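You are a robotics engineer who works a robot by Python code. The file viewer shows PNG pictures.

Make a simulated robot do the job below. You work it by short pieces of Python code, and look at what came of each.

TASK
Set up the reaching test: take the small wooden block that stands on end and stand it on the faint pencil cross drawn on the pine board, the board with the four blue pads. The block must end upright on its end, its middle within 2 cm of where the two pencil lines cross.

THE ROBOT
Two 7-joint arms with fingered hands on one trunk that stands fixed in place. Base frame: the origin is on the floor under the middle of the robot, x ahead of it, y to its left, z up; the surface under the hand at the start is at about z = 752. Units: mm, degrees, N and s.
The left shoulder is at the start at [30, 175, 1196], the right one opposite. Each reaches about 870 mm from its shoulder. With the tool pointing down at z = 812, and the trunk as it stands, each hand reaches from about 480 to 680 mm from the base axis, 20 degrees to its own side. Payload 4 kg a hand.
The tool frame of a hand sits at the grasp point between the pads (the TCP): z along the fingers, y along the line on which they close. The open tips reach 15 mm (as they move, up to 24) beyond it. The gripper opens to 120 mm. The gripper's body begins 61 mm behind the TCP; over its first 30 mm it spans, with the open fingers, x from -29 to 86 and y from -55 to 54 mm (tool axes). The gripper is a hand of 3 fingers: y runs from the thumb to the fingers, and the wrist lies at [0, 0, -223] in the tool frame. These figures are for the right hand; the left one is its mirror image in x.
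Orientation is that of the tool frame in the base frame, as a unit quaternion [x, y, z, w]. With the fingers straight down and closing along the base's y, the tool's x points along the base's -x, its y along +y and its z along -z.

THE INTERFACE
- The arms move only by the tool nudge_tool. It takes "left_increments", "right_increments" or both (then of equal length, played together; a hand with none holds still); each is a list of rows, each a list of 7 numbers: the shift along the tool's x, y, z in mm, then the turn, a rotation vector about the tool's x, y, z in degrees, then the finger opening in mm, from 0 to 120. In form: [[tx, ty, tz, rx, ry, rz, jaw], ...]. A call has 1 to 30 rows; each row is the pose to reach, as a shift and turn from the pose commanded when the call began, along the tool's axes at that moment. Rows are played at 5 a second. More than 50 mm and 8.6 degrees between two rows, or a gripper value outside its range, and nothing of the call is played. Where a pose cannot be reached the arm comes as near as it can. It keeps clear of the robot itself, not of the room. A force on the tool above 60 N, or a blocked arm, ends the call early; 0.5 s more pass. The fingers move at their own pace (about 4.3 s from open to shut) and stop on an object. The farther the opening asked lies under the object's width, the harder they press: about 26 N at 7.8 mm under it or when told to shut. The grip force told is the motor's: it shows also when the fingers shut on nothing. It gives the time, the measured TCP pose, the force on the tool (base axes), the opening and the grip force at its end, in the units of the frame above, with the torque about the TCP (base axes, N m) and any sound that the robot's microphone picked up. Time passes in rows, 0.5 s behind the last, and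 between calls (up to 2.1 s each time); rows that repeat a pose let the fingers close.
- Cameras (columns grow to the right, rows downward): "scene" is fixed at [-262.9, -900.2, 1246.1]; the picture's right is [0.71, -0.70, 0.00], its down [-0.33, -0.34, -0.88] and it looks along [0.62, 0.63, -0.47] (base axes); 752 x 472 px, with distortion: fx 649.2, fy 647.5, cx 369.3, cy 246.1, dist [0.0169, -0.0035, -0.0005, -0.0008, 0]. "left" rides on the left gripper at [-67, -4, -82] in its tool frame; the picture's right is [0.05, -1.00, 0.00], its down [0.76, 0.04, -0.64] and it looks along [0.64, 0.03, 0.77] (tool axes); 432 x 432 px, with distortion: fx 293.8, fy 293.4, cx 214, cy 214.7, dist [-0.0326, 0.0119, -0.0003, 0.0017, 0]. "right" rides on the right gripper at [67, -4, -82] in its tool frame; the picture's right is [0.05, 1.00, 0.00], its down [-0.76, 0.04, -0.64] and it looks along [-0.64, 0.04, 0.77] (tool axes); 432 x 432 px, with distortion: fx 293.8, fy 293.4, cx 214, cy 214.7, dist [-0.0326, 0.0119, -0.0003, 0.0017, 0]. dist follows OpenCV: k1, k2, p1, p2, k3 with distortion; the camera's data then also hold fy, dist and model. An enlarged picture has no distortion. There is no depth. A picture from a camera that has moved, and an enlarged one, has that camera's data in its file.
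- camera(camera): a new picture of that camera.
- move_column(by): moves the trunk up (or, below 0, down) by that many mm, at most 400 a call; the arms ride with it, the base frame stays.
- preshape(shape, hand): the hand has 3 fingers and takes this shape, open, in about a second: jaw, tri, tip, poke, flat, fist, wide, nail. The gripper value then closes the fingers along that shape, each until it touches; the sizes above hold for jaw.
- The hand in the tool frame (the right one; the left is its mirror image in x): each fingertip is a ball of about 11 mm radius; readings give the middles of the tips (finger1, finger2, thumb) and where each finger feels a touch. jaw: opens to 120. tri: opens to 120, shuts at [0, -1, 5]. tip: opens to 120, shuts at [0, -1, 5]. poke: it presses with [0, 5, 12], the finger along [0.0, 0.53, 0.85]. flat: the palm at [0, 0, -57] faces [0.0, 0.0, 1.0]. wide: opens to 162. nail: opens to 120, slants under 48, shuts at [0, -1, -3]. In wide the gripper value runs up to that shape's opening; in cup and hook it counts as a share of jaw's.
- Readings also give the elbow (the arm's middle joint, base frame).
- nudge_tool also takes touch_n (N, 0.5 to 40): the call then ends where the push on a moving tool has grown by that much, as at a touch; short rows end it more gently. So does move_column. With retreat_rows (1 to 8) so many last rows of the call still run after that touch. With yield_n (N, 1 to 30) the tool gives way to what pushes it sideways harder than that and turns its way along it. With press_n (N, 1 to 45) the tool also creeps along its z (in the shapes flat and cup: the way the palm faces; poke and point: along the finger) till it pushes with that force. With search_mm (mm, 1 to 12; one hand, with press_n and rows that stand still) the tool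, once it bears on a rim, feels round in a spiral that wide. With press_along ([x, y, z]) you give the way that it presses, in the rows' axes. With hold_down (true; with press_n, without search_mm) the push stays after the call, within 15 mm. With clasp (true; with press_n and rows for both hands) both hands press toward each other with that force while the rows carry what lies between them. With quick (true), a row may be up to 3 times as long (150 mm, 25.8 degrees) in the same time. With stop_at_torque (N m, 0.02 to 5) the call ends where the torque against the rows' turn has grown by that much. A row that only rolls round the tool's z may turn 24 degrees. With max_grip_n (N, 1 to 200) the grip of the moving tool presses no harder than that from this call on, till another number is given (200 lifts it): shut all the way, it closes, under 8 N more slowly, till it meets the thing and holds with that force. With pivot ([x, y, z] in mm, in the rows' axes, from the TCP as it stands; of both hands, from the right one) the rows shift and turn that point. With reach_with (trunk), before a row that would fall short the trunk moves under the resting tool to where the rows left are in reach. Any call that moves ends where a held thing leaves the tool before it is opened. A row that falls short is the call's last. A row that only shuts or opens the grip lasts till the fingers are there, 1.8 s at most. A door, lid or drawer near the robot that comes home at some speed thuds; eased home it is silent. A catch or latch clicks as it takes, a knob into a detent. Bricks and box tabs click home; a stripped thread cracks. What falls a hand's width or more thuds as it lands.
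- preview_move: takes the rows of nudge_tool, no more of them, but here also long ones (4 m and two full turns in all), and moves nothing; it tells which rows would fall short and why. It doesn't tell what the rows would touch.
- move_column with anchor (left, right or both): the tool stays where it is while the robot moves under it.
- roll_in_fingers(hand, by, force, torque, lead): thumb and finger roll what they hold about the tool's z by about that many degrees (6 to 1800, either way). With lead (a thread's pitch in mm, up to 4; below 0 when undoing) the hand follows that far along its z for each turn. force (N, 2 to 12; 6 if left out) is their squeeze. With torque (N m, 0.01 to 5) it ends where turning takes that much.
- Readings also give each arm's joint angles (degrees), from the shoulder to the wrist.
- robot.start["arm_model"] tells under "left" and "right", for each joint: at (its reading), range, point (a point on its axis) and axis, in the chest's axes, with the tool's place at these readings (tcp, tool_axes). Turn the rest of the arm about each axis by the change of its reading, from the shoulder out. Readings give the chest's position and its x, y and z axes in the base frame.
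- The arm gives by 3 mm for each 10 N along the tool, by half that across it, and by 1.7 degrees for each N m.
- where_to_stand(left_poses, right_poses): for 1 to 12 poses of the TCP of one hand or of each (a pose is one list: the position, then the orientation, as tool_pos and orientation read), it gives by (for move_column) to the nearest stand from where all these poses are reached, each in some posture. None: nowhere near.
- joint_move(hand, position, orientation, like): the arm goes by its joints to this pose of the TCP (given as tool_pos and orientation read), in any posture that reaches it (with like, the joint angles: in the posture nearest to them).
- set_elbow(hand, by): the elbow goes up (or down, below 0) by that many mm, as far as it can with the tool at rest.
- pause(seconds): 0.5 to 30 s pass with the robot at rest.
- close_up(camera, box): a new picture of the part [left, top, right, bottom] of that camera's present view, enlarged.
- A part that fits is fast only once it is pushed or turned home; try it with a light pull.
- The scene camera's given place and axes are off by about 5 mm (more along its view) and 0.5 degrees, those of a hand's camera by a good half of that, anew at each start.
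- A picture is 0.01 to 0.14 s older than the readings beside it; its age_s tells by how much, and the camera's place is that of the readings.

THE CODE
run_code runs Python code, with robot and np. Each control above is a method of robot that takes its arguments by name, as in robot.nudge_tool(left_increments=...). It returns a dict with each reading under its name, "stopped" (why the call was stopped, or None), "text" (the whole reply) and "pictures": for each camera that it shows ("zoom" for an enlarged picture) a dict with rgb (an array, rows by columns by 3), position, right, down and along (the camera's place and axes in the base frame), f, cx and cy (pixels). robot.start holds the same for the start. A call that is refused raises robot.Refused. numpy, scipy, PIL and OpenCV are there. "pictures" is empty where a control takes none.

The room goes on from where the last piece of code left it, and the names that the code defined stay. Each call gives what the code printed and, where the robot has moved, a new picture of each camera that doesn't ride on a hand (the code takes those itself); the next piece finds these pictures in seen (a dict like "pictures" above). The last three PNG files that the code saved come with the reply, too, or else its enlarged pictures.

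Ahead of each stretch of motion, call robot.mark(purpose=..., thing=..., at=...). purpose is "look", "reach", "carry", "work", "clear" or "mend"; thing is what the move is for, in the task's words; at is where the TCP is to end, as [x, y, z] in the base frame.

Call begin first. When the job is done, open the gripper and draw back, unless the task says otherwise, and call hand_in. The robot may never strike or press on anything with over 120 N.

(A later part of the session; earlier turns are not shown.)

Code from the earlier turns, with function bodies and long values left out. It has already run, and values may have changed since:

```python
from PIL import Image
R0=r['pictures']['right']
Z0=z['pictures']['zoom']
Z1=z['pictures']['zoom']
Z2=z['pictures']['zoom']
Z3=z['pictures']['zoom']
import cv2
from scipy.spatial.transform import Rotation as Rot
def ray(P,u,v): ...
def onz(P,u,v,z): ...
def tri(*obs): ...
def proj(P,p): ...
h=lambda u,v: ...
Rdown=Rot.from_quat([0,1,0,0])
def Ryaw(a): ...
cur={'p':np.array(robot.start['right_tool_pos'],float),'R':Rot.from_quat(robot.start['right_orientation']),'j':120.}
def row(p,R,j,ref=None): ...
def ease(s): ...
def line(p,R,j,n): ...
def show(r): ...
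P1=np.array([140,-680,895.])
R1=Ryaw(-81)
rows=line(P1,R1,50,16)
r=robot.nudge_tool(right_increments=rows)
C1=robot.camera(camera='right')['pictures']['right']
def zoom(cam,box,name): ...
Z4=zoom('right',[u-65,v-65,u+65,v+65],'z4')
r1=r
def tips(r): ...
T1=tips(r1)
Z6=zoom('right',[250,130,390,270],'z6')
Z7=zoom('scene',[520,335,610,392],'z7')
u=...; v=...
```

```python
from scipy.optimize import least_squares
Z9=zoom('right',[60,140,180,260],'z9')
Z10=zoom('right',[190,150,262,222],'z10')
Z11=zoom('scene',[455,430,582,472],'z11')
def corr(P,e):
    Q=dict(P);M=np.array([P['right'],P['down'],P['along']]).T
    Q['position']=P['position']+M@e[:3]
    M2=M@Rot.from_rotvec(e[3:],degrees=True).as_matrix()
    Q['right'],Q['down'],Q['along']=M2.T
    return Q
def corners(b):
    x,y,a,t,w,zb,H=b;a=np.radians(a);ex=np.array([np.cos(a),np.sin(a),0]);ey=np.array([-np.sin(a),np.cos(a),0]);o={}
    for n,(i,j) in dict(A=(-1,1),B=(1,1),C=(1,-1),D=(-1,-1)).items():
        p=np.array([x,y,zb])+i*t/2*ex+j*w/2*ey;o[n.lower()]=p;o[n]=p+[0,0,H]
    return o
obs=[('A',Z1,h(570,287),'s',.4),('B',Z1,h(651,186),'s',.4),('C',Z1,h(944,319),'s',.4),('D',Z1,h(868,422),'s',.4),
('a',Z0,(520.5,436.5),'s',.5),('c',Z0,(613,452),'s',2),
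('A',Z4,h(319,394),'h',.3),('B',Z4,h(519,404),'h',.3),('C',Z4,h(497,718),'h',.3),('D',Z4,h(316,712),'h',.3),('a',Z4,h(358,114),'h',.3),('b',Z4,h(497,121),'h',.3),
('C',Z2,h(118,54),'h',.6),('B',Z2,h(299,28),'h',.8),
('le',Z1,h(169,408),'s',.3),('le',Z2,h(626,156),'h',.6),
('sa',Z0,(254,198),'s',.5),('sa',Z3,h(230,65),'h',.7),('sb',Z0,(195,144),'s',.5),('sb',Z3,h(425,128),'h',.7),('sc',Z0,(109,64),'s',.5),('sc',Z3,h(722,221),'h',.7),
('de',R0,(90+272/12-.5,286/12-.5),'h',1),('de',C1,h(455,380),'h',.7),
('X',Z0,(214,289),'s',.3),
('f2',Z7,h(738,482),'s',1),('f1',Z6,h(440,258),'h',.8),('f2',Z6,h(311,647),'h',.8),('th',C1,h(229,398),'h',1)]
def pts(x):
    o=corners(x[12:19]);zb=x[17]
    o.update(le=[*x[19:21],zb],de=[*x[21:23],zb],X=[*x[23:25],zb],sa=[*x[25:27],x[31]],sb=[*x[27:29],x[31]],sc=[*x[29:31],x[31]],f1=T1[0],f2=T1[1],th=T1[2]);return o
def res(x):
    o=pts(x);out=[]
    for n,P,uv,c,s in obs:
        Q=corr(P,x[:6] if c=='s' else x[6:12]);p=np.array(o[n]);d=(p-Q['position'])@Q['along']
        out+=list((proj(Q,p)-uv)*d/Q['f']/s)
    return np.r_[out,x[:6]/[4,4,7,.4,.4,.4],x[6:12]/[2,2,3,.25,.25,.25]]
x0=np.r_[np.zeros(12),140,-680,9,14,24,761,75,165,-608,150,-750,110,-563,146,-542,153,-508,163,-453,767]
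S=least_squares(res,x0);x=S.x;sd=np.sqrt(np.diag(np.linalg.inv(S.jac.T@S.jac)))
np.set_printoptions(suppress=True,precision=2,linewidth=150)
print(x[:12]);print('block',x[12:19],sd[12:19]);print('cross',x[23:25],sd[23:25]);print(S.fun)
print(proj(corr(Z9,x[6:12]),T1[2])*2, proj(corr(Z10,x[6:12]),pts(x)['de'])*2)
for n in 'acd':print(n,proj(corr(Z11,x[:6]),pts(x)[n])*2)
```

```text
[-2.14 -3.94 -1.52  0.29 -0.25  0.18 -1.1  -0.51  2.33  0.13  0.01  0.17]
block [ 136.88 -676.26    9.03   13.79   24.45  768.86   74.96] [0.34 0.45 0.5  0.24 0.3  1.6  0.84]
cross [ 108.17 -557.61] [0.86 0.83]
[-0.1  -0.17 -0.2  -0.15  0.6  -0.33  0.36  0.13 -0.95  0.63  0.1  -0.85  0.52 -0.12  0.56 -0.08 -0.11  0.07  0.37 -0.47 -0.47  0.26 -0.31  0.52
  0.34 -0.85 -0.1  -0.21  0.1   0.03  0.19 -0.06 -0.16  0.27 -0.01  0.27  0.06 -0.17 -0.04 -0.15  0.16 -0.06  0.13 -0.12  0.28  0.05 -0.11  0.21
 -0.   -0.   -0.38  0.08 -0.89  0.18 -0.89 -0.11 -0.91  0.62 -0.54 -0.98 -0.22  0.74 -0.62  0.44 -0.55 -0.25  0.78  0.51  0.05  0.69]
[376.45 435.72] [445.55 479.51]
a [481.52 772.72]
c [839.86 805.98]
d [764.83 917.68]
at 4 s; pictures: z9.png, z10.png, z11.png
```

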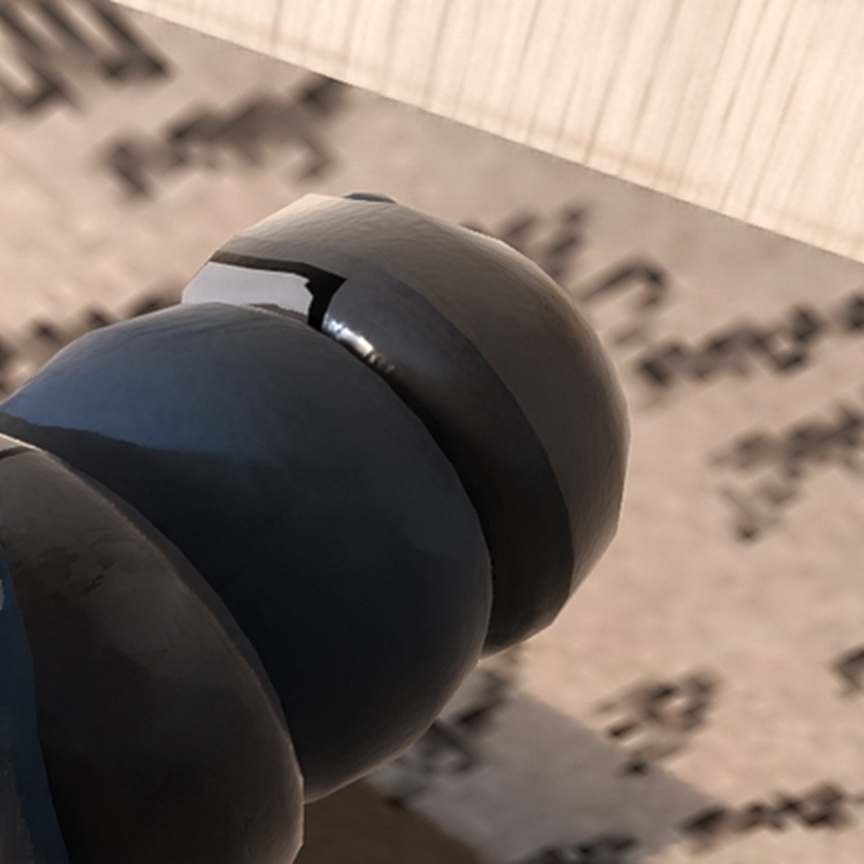

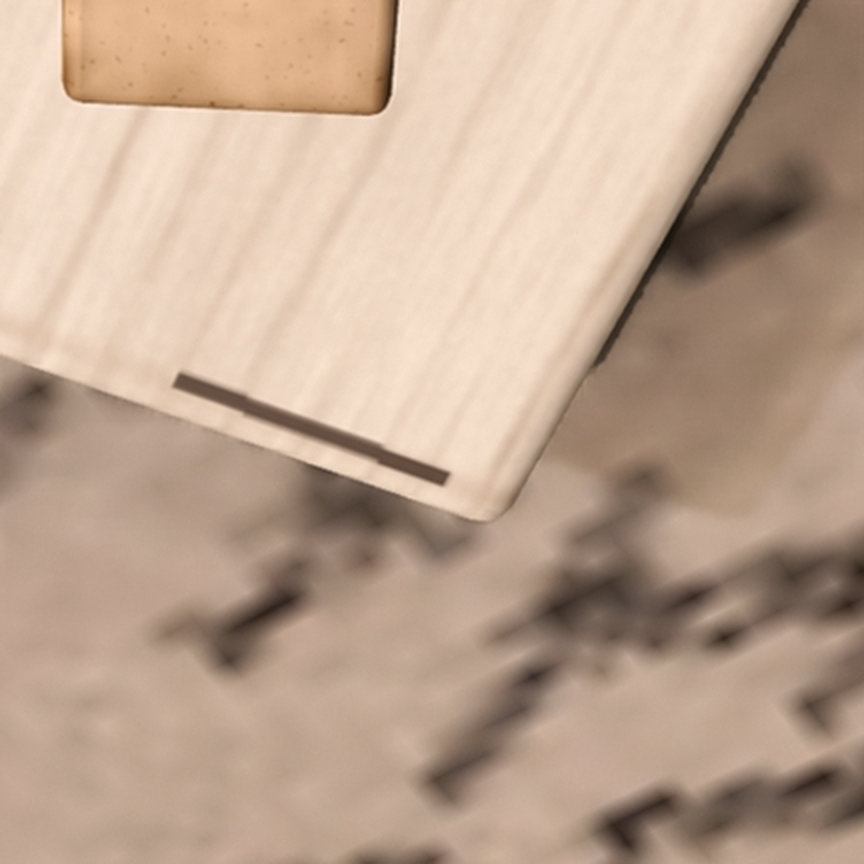

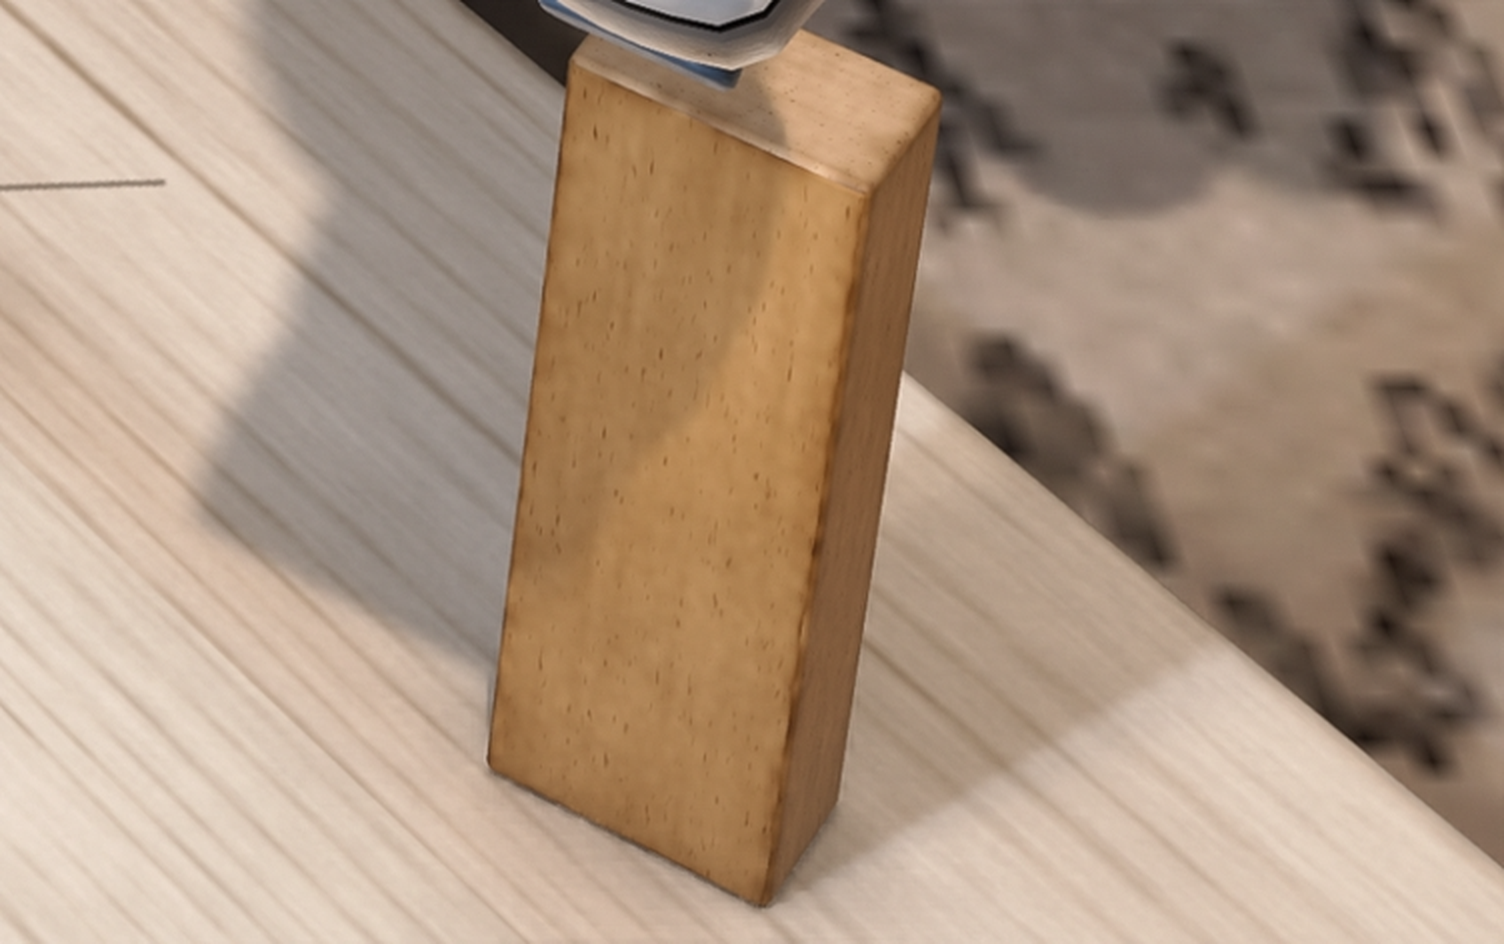

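```python
es,eh=x[:6].copy(),x[6:12].copy();B0=x[12:19].copy();X=np.r_[x[23:25],x[17]]
for uv in((170,268),(219,248),(277,218),(56,318)): 
    p=onz(corr(Z0,es),*uv,X[2]);print('pad edge',p-X)
P2=np.array([137.2,-675.5,831.])
r=robot.nudge_tool(right_increments=line(P2,R1,34,8)); show(r); r2=r
cur.update(p=P2,j=34)
C2=robot.camera(camera='right')['pictures']['right']
im=np.array(Image.fromarray(C2['rgb']).resize((864,864),Image.LANCZOS))
for n,p in corners(B0).items():
    u,v=proj(corr(C2,eh),p)*2+.5;cv2.circle(im,(int(u),int(v)),3,(0,255,0),1)
Image.fromarray(im).save('c2.png')
Z12=zoom('scene',[430,360,610,472],'z12')
```

```text
pad edge [-3.38 17.05  0.  ]
pad edge [15.19 12.09 -0.  ]
pad edge [40.13  8.17  0.  ]
pad edge [-45.94  27.     0.  ]
stopped None
t 5.8
right_tool_pos [137.9, -676.2, 831.6]
right_orientation [0.649, 0.761, 0.001, -0.001]
right_contact_force [-0.5, 0.4, -0.2]
right_moment [-0.02, 0.03, 0.0]
right_opening 34.0
right_gripper_force 0.1
right_shape jaw
right_fingertips [[14.5, 27.7, 5.1], [-14.8, 28.3, 5.3], [-0.3, -29.0, 3.4]]
right_joint angles [83.8, 47.3, 8.8, 81.4, -18.9, 33.2, -73.7]
right_elbow [64.8, -491.6, 1295.4]
right joints allow a turn about the tool's z of [300.0, -120.0]
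chest position [0.1, 0.1, 1195.7]
at 6 s; pictures: scene, c2.png, z12.png
```

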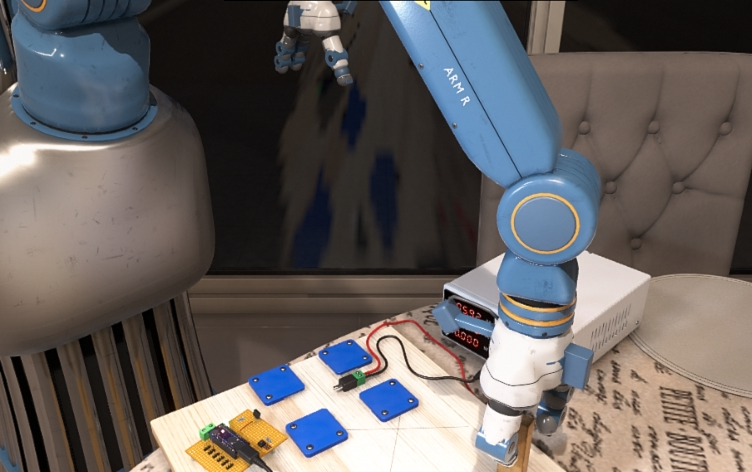

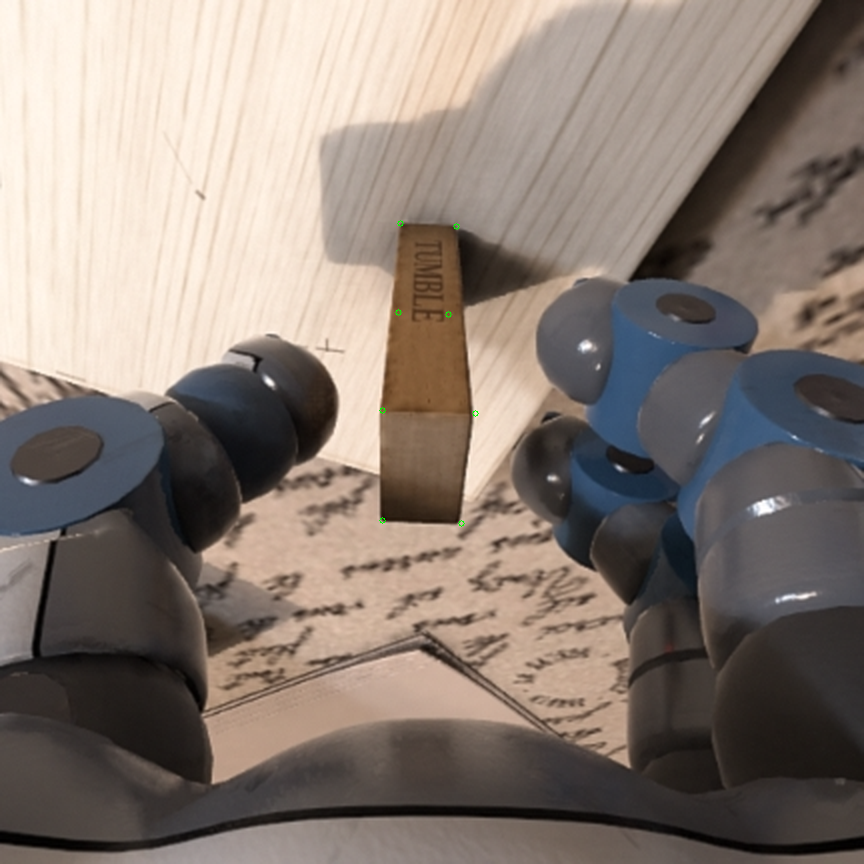

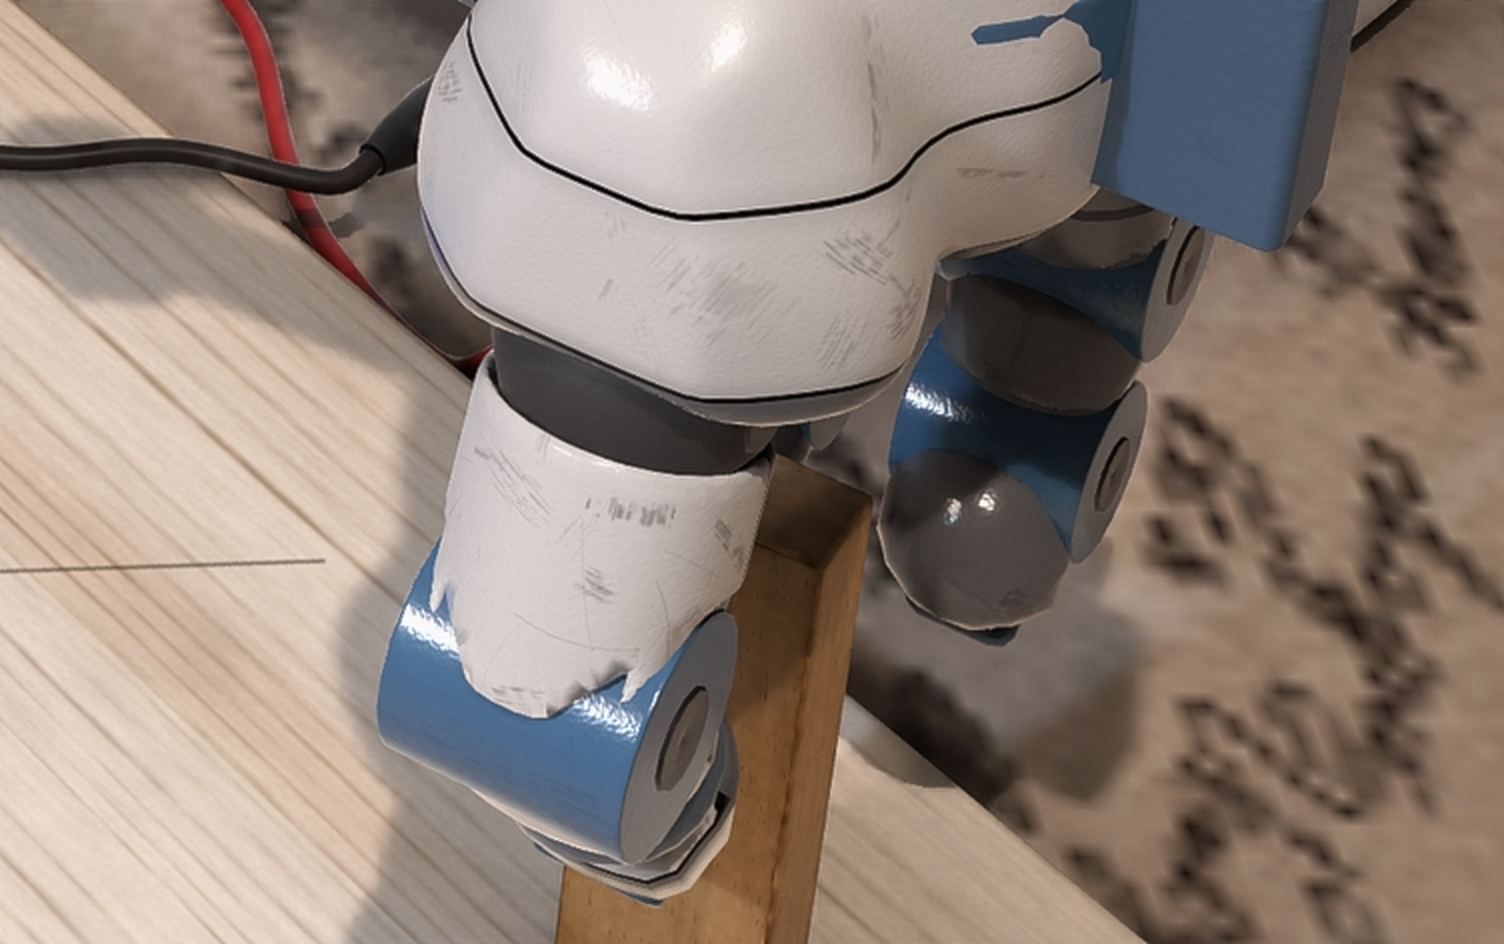

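```python
P3=P2+R1.apply([0,-1.3,0])
r=robot.nudge_tool(right_increments=[row(P3,R1,26),row(P3,R1,0)],max_grip_n=7); show(r); r3=r
cur.update(p=P3,j=0)
def handpic(name,extra=()):
    C=robot.camera(camera='right')['pictures']['right']
    im=np.array(Image.fromarray(C['rgb']).resize((864,864),Image.LANCZOS))
    for p in extra:
        u,v=proj(corr(C,eh),p)*2+.5;cv2.circle(im,(int(u),int(v)),3,(0,255,0),1)
    Image.fromarray(im).save(name+'.png');return C
C3=handpic('c3',corners(B0).values())
Z13=zoom('scene',[430,410,610,472],'z13')
```

```text
stopped None
t 8.1
right_tool_pos [136.7, -675.8, 830.1]
right_orientation [0.649, 0.761, 0.001, -0.001]
right_contact_force [-0.4, -0.5, 0.5]
right_moment [-0.02, 0.01, 0.03]
right_opening 5.8
right_gripper_force 7.2
right_shape jaw
right_fingertips [[17.1, 13.3, 5.2], [-15.6, 9.9, 4.2], [0.5, -13.9, 2.7]]
right_touch [[13.0, 6.3, 4.2], [-8.4, 5.0, 3.6], [5.6, -6.9, 2.9]]
right_joint angles [83.9, 47.3, 8.8, 81.4, -18.9, 33.2, -73.9]
right_elbow [65.1, -492.2, 1290.4]
right joints allow a turn about the tool's z of [300.0, -120.0]
chest position [0.1, 0.1, 1195.7]
at 8 s; pictures: scene, c3.png, z13.png
```

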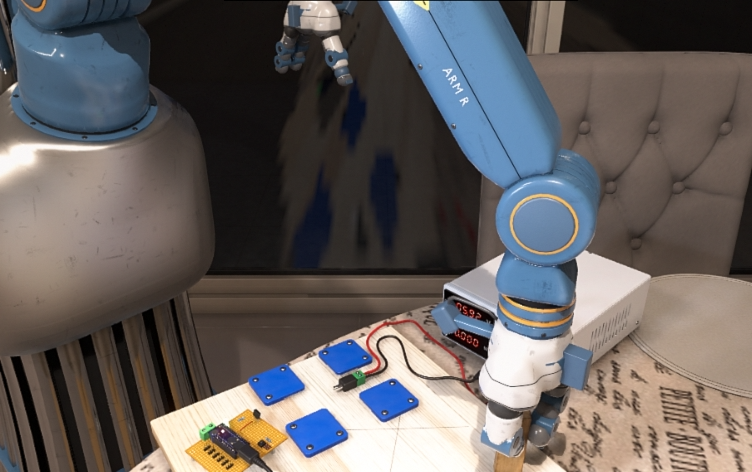

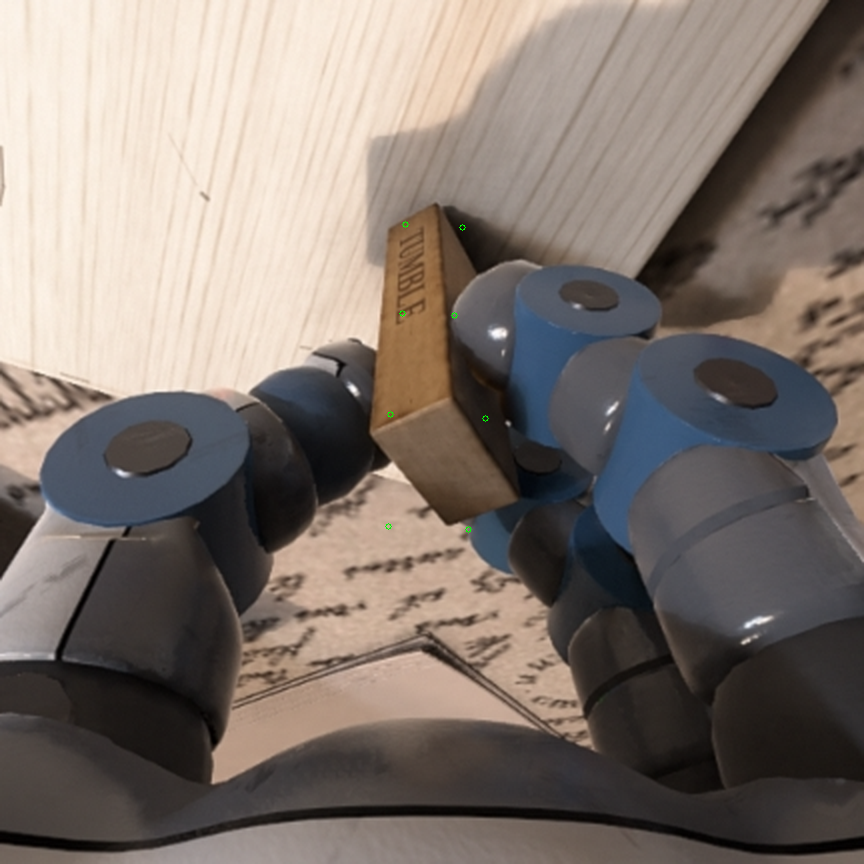

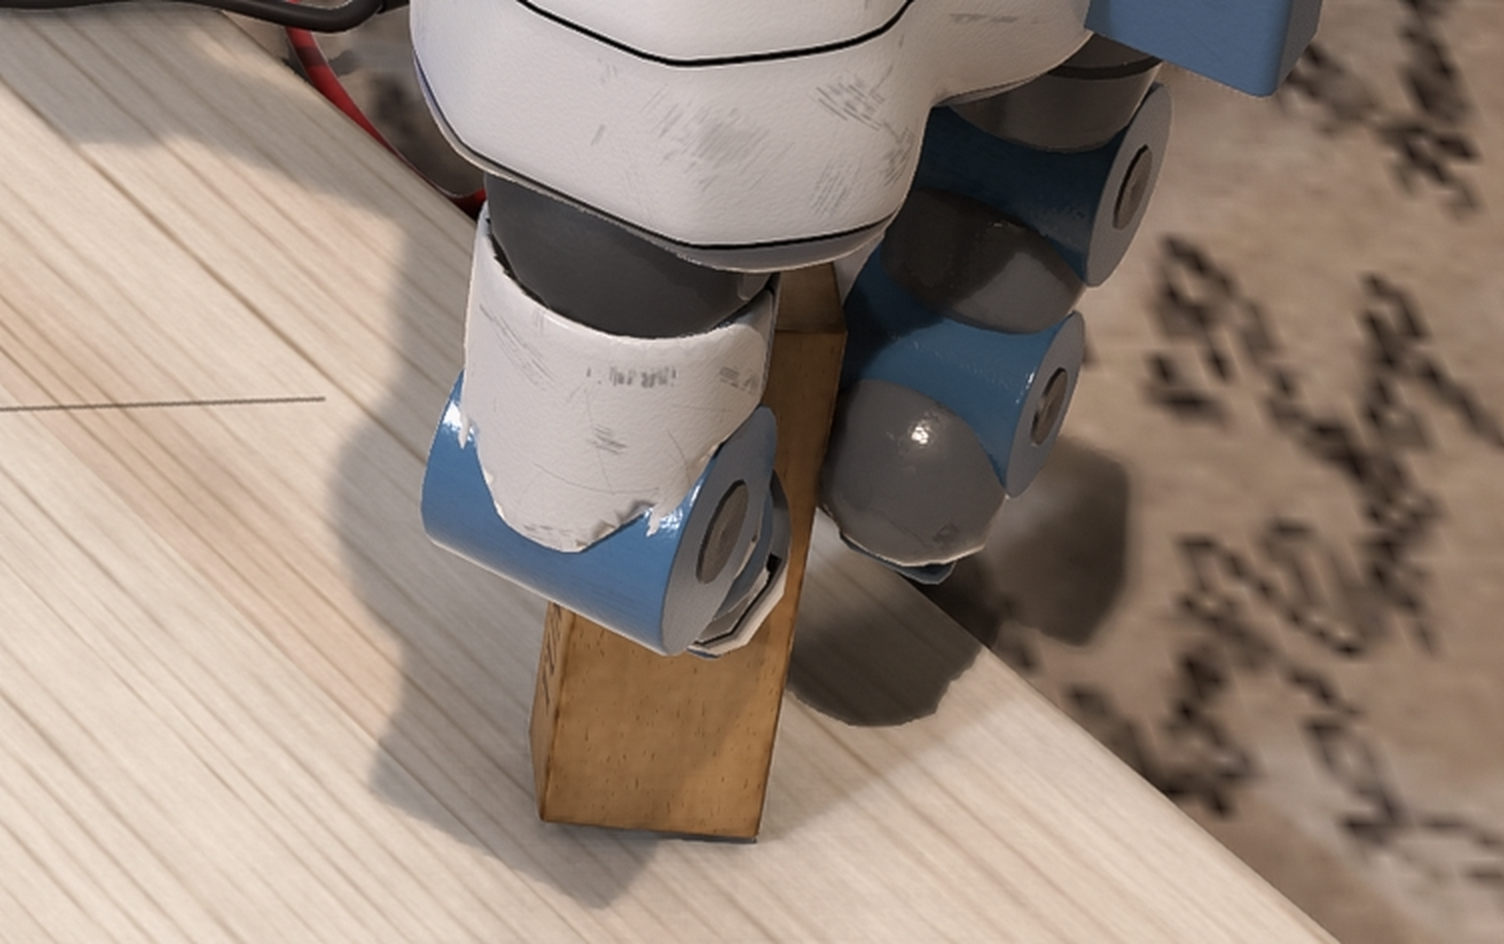

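```python
Z14=zoom('right',[130,90,310,270],'z14')
```

```text
at 8 s; pictures: z14.png
```

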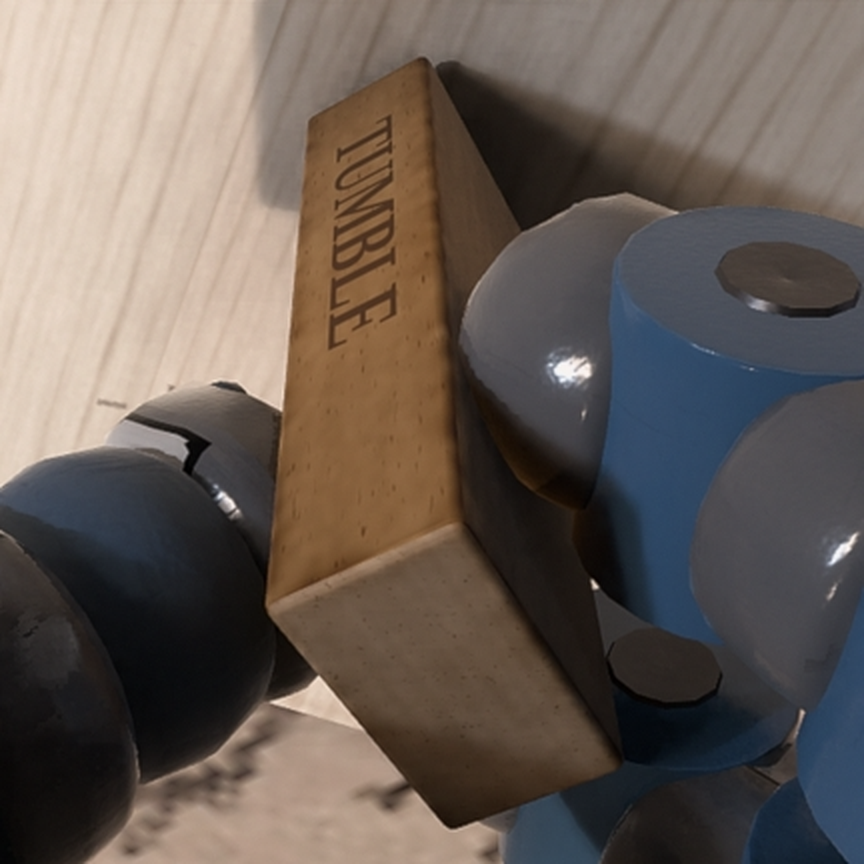

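```python
loc=corners([0,0,0,B0[3],B0[4],0,B0[6]])
def fitblock(ob,p0,yaw):
    def f(y):
        R=Rot.from_rotvec(y[3:],degrees=True);out=[]
        for n,P,uv,e in ob:
            Q=corr(P,e);p=y[:3]+R.apply(loc[n]);d=(p-Q['position'])@Q['along']
            out+=list((proj(Q,p)-uv)*d/Q['f'])
        return out
    S=least_squares(f,np.r_[p0,0,0,yaw]);R=Rot.from_rotvec(S.x[3:],degrees=True)
    print('base',S.x[:3],'up',R.apply([0,0,1])*57.3,'euler ZYX',R.as_euler('ZYX',degrees=True),'res',S.fun)
    return S.x[:3],R
ob=[('a',Z14,h(308,119),eh),('b',Z14,h(424,53),eh),('A',Z14,h(264,604),eh),('B',Z14,h(461,521),eh),('C',Z14,h(626,766),eh),('D',Z14,h(449,831),eh),
('a',Z13,h(541,823),es),('d',Z13,h(758,838),es),('D',Z13,h(846,332),es)]
fitblock(ob[:6],[137,-672,769],45)
pb,Rb=fitblock(ob,[137,-672,769],45)
```

```text
base [ 137.29 -671.66  769.62] up [ 1.18 -1.12 57.28] euler ZYX [40.9   0.16  1.62] res [-0.15  0.06  0.19 -0.03 -0.07  0.21  0.09 -0.09  0.02 -0.07 -0.07 -0.07]
base [ 137.45 -671.04  771.07] up [ 0.81 -0.67 57.29] euler ZYX [41.32  0.17  1.04] res [-0.01  0.07  0.39 -0.17 -0.36  0.18  0.01 -0.3   0.35  0.16  0.04  0.32 -0.28  0.25  0.07  0.24 -0.06 -0.04]
at 8 s; pictures: none, as the robot has not moved
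```

```python
goal=X+[-0.5,-2.5,0]
P4=P3+np.r_[(goal-pb)[:2],12]
robot.mark(purpose='carry',thing='small wooden block',at=[float(P4[0]),float(P4[1]),829.0])
c=[P3,P3+[0,0,38],P4+[0,0,26],P4];rows=[]
for i in range(1,15):
    s=ease(i/14);rows.append(row((1-s)**3*c[0]+3*s*(1-s)**2*c[1]+3*s*s*(1-s)*c[2]+s**3*c[3],R1,0))
r=robot.nudge_tool(right_increments=rows); show(r); r4=r
cur.update(p=P4)
C4=handpic('c4',[X])
Z15=zoom('right',[120,70,320,270],'z15')
Z16=zoom('scene',[335,365,462,445],'z16')
```

```text
stopped None
t 11.4
right_tool_pos [105.7, -565.3, 843.0]
right_orientation [0.649, 0.761, 0.001, -0.001]
right_contact_force [0.7, -0.2, -0.1]
right_moment [0.0, -0.02, 0.0]
right_opening 5.7
right_gripper_force 7.5
right_shape jaw
right_fingertips [[16.5, 13.6, 4.6], [-15.6, 9.9, 4.2], [0.5, -13.9, 2.7]]
right_touch [[11.3, 5.6, 5.0], [-8.1, 6.3, 4.2], [4.8, -5.6, 4.0]]
right_joint angles [81.9, 35.3, 2.8, 112.1, -21.9, 13.9, -68.4]
right_elbow [62.7, -466.1, 1353.3]
right joints allow a turn about the tool's z of [320.0, -140.0]
chest position [0.1, 0.2, 1195.7]
at 11 s; pictures: scene, c4.png, z15.png, z16.png
```

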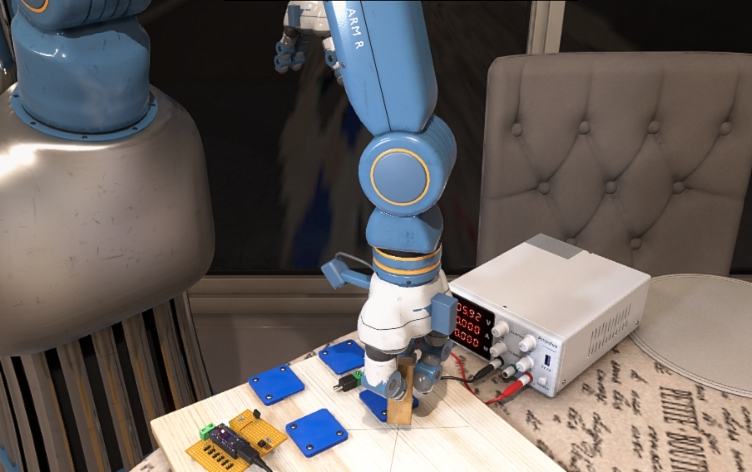

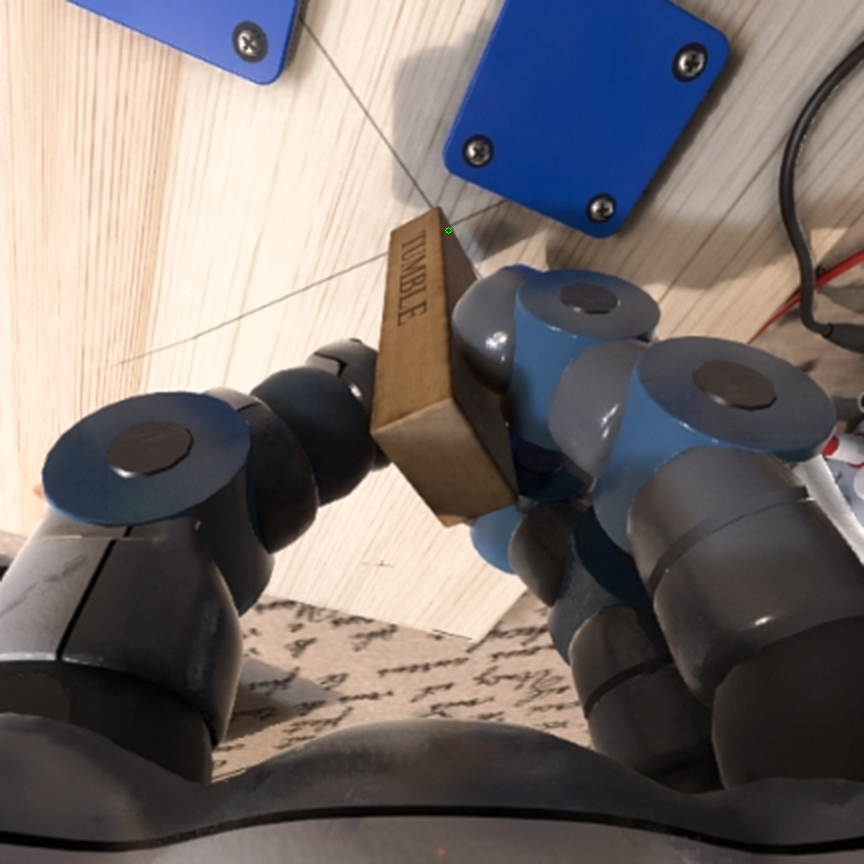

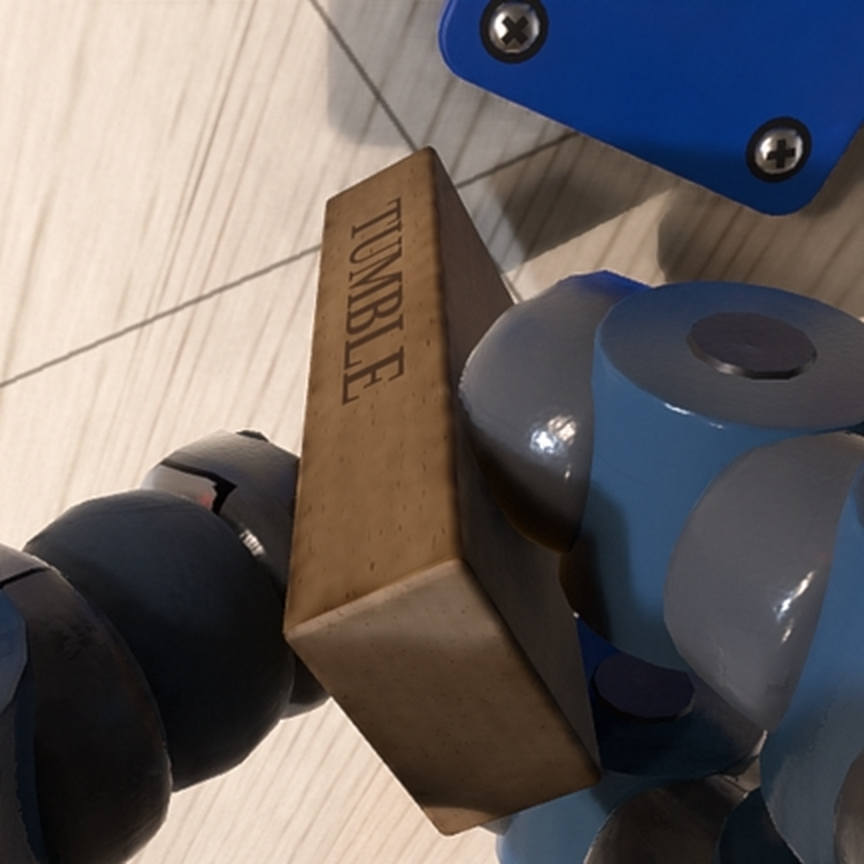

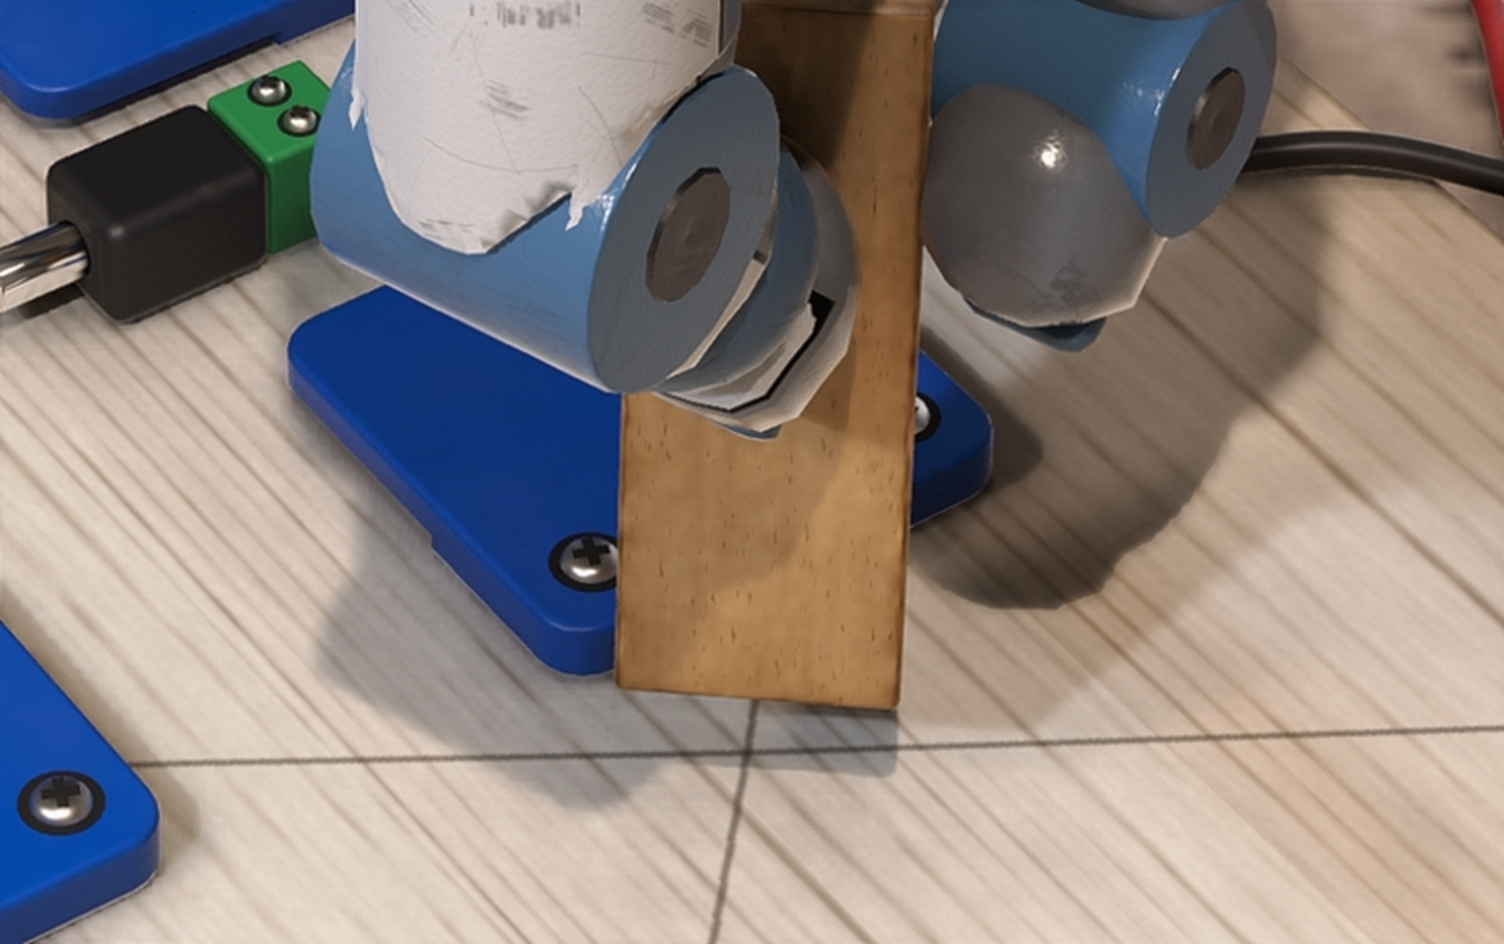

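```python
ob=[('a',Z15,h(326,200),eh),('b',Z15,h(431,143),eh),('A',Z15,h(282,634),eh),('B',Z15,h(460,558),eh),('C',Z15,h(604,780),eh),('D',Z15,h(444,838),eh),
('a',Z16,h(614,689),es),('d',Z16,h(898,710),es),('D',Z16,h(934,14),es)]
fitblock(ob[:6],[107,-560,782],45)
pb,Rb=fitblock(ob,[107,-560,782],45)
def isect(a,b,c,d):
    H=lambda p:np.r_[p,1.];q=np.cross(np.cross(H(a),H(b)),np.cross(H(c),H(d)));return q[:2]/q[2]
uv=isect((312,0),(417,148),(0,385),(575,133));print(uv)
print('cross',tri((corr(Z15,eh),*h(*uv)),(corr(Z16,es),*h(747,751))),X)
for q in((440,50),(460,78),(575,133),(760,214)):print('pad top edge',onz(corr(Z15,eh),*h(*q),775.5))
print({n:(pb+Rb.apply(loc[n])).round(1) for n in 'abcd'})
```

```text
base [ 105.88 -560.55  782.62] up [ 0.67 -0.8  57.29] euler ZYX [40.26 -0.    1.04] res [-0.13  0.09  0.14 -0.06 -0.07  0.05  0.05  0.01  0.02  0.02 -0.01 -0.1 ]
base [ 106.21 -559.91  784.04] up [ 0.27 -0.46 57.3 ] euler ZYX [41.01 -0.09  0.53] res [ 0.14  0.19  0.43 -0.16 -0.29  0.17 -0.03 -0.07  0.46  0.3   0.27  0.36 -0.27  0.52 -0.16  0.19 -0.5   0.14]
[446.36 189.38]
cross (array([ 107.9, -556.9,  768.7]), [0.4, 0.4]) [ 108.17 -557.61  768.86]
pad top edge [ 102.54 -539.12  775.5 ]
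pad top edge [ 105.4  -541.55  775.5 ]
pad top edge [ 119.84 -544.7   775.5 ]
pad top edge [ 144.45 -549.28  775.5 ]
{'a': array([  93. , -555.2,  784.1]), 'b': array([ 103.4, -546.2,  784.2]), 'c': array([ 119.4, -564.6,  783.9]), 'd': array([ 109. , -573.7,  783.9])}
at 11 s; pictures: none, as the robot has not moved
```

```python
dz=[3,7,10,12,13,14,15,16,17]
rows=[row(P4+[min(1,d/10)*1.0,0,-d],R1,0) for d in dz]
r=robot.nudge_tool(right_increments=rows,touch_n=2); print(r['text']); r5=r
Z17=zoom('right',[120,70,320,270],'z17')
Z18=zoom('scene',[335,365,462,445],'z18')
```

```text
t: 13.7
left_tool_pos: [445.9, -41.6, 1002.8]
left_orientation: [0.0, 1.0, -0.001, 0.0]
left_contact_force: [-0.2, 0.4, 1.4]
left_moment: [0.0, 0.0, -0.02]
left_opening: 119.6
left_gripper_force: 0.1
left_shape: jaw
left_fingertips: [[-15.1, 70.9, 4.9], [15.2, 70.8, 5.3], [-0.2, -72.0, 3.6]]
left_joint angles: [-40.8, 50.2, -18.7, 99.3, -5.3, 41.6, 121.7]
left_elbow: [248.5, 75.8, 1430.7]
right_tool_pos: [105.8, -564.1, 828.3]
right_orientation: [0.649, 0.761, 0.001, -0.001]
right_contact_force: [-0.4, -0.2, 0.2]
right_moment: [-0.01, -0.01, -0.01]
right_opening: 5.7
right_gripper_force: 7.3
right_shape: jaw
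right_fingertips: [[16.5, 13.6, 4.6], [-16.5, 11.0, 4.5], [0.5, -13.9, 2.7]]
right_touch: [[11.9, 6.3, 5.1], [-7.2, 6.3, 3.7], [5.0, -5.8, 2.9]]
right_joint angles: [81.1, 37.8, 2.0, 110.9, -22.2, 12.5, -67.9]
right_elbow: [68.2, -471.1, 1345.7]
right joints allow a turn about the tool's z of: [320.0, -140.0]
trunk travel left (down, up): [-258.0, 282.0]
chest position: [0.1, 0.3, 1195.7]
chest axes: [[1.0, 0.0, -0.0002], [0.0, 1.0, 0.0], [0.0002, 0.0, 1.0]]
stopped in row 9 (right hand): the force on the tool changed by as much as was asked; the commanded pose now lies on the row's line, as far along as the tool got
at 14 s; pictures: scene, z17.png, z18.png
```

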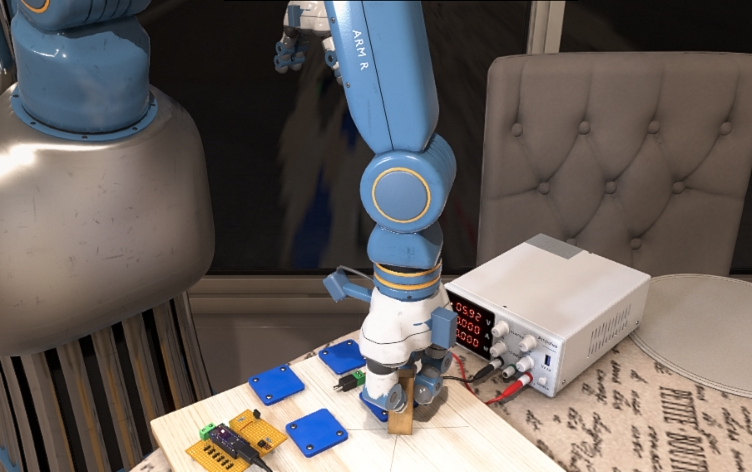

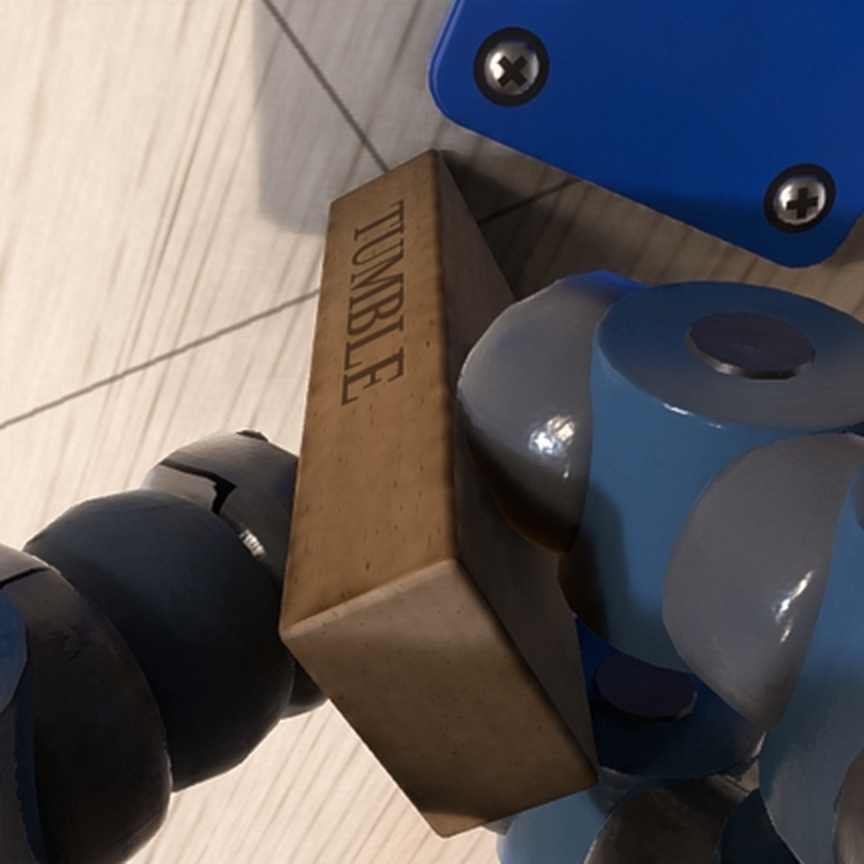

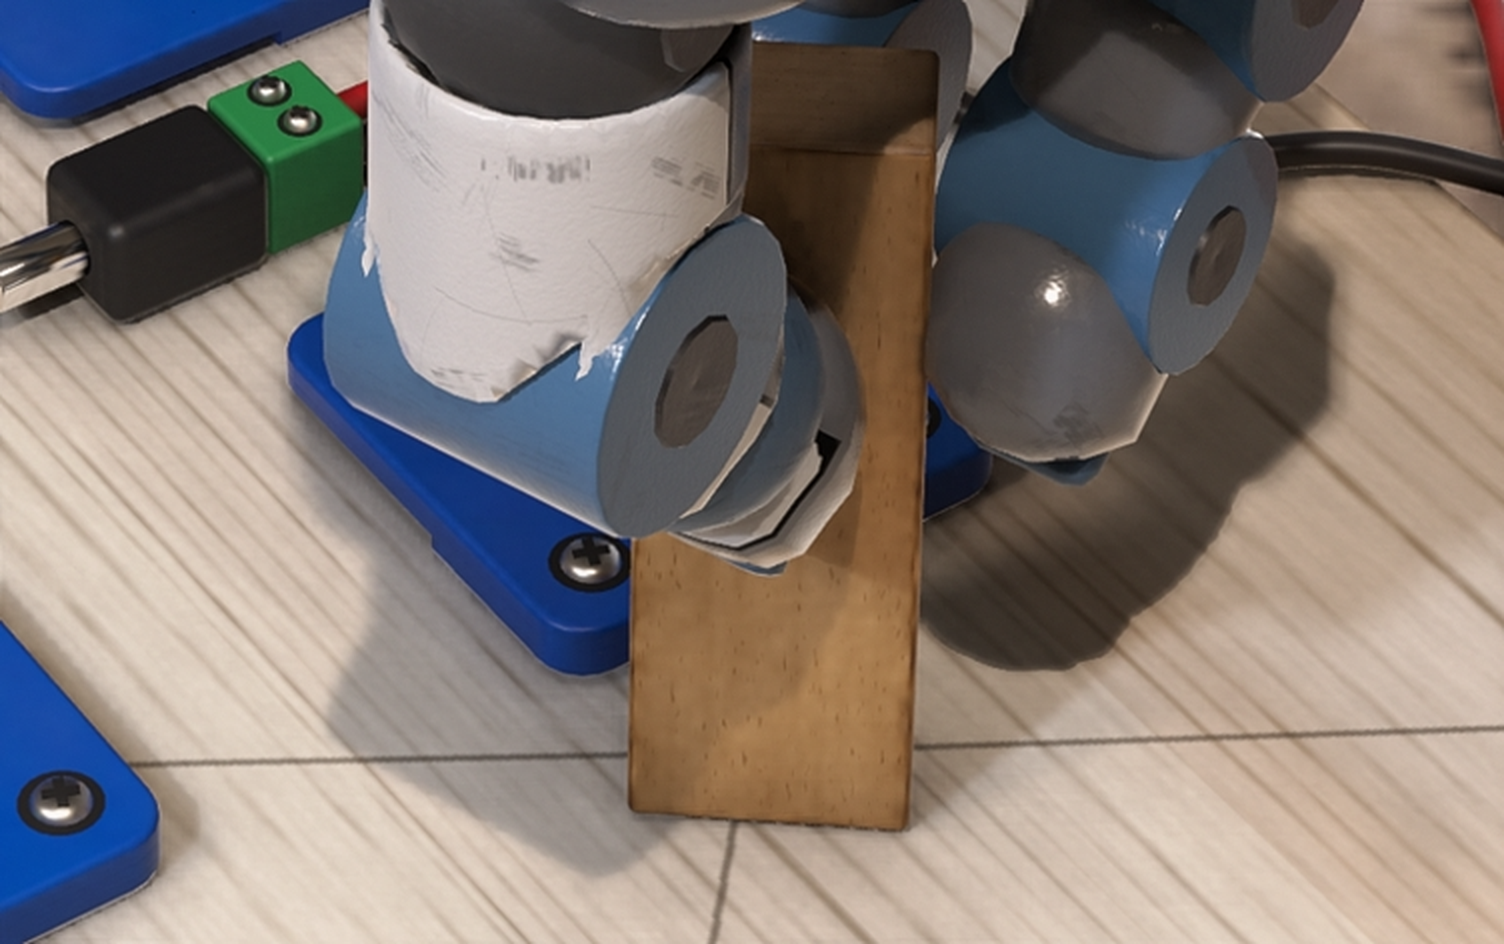

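```python
robot.mark(purpose='clear',thing='small wooden block',at=[106,-564,950])
r=robot.nudge_tool(right_increments=[[0,0,0,0,0,0,j] for j in (12,20,32,48)]); show(r)
C6=handpic('c6',[X])
Z19=zoom('scene',[335,365,462,445],'z19')
```

```text
stopped None
t 16.3
right_tool_pos [105.8, -564.2, 827.9]
right_orientation [0.649, 0.761, 0.001, -0.001]
right_contact_force [0.7, -0.2, 0.7]
right_mean force [-0.1, 0.16, 0.36]
right_moment [0.0, 0.0, -0.02]
right_opening 47.0
right_gripper_force 0.1
right_shape jaw
right_fingertips [[14.6, 34.5, 5.1], [-15.5, 34.4, 5.7], [0.2, -35.1, 2.8]]
right_joint angles [81.1, 37.9, 1.9, 110.8, -22.2, 12.5, -67.9]
right_elbow [65.2, -471.9, 1342.8]
right joints allow a turn about the tool's z of [320.0, -140.0]
chest position [0.1, 0.2, 1195.7]
at 16 s; pictures: scene, c6.png, z19.png
```

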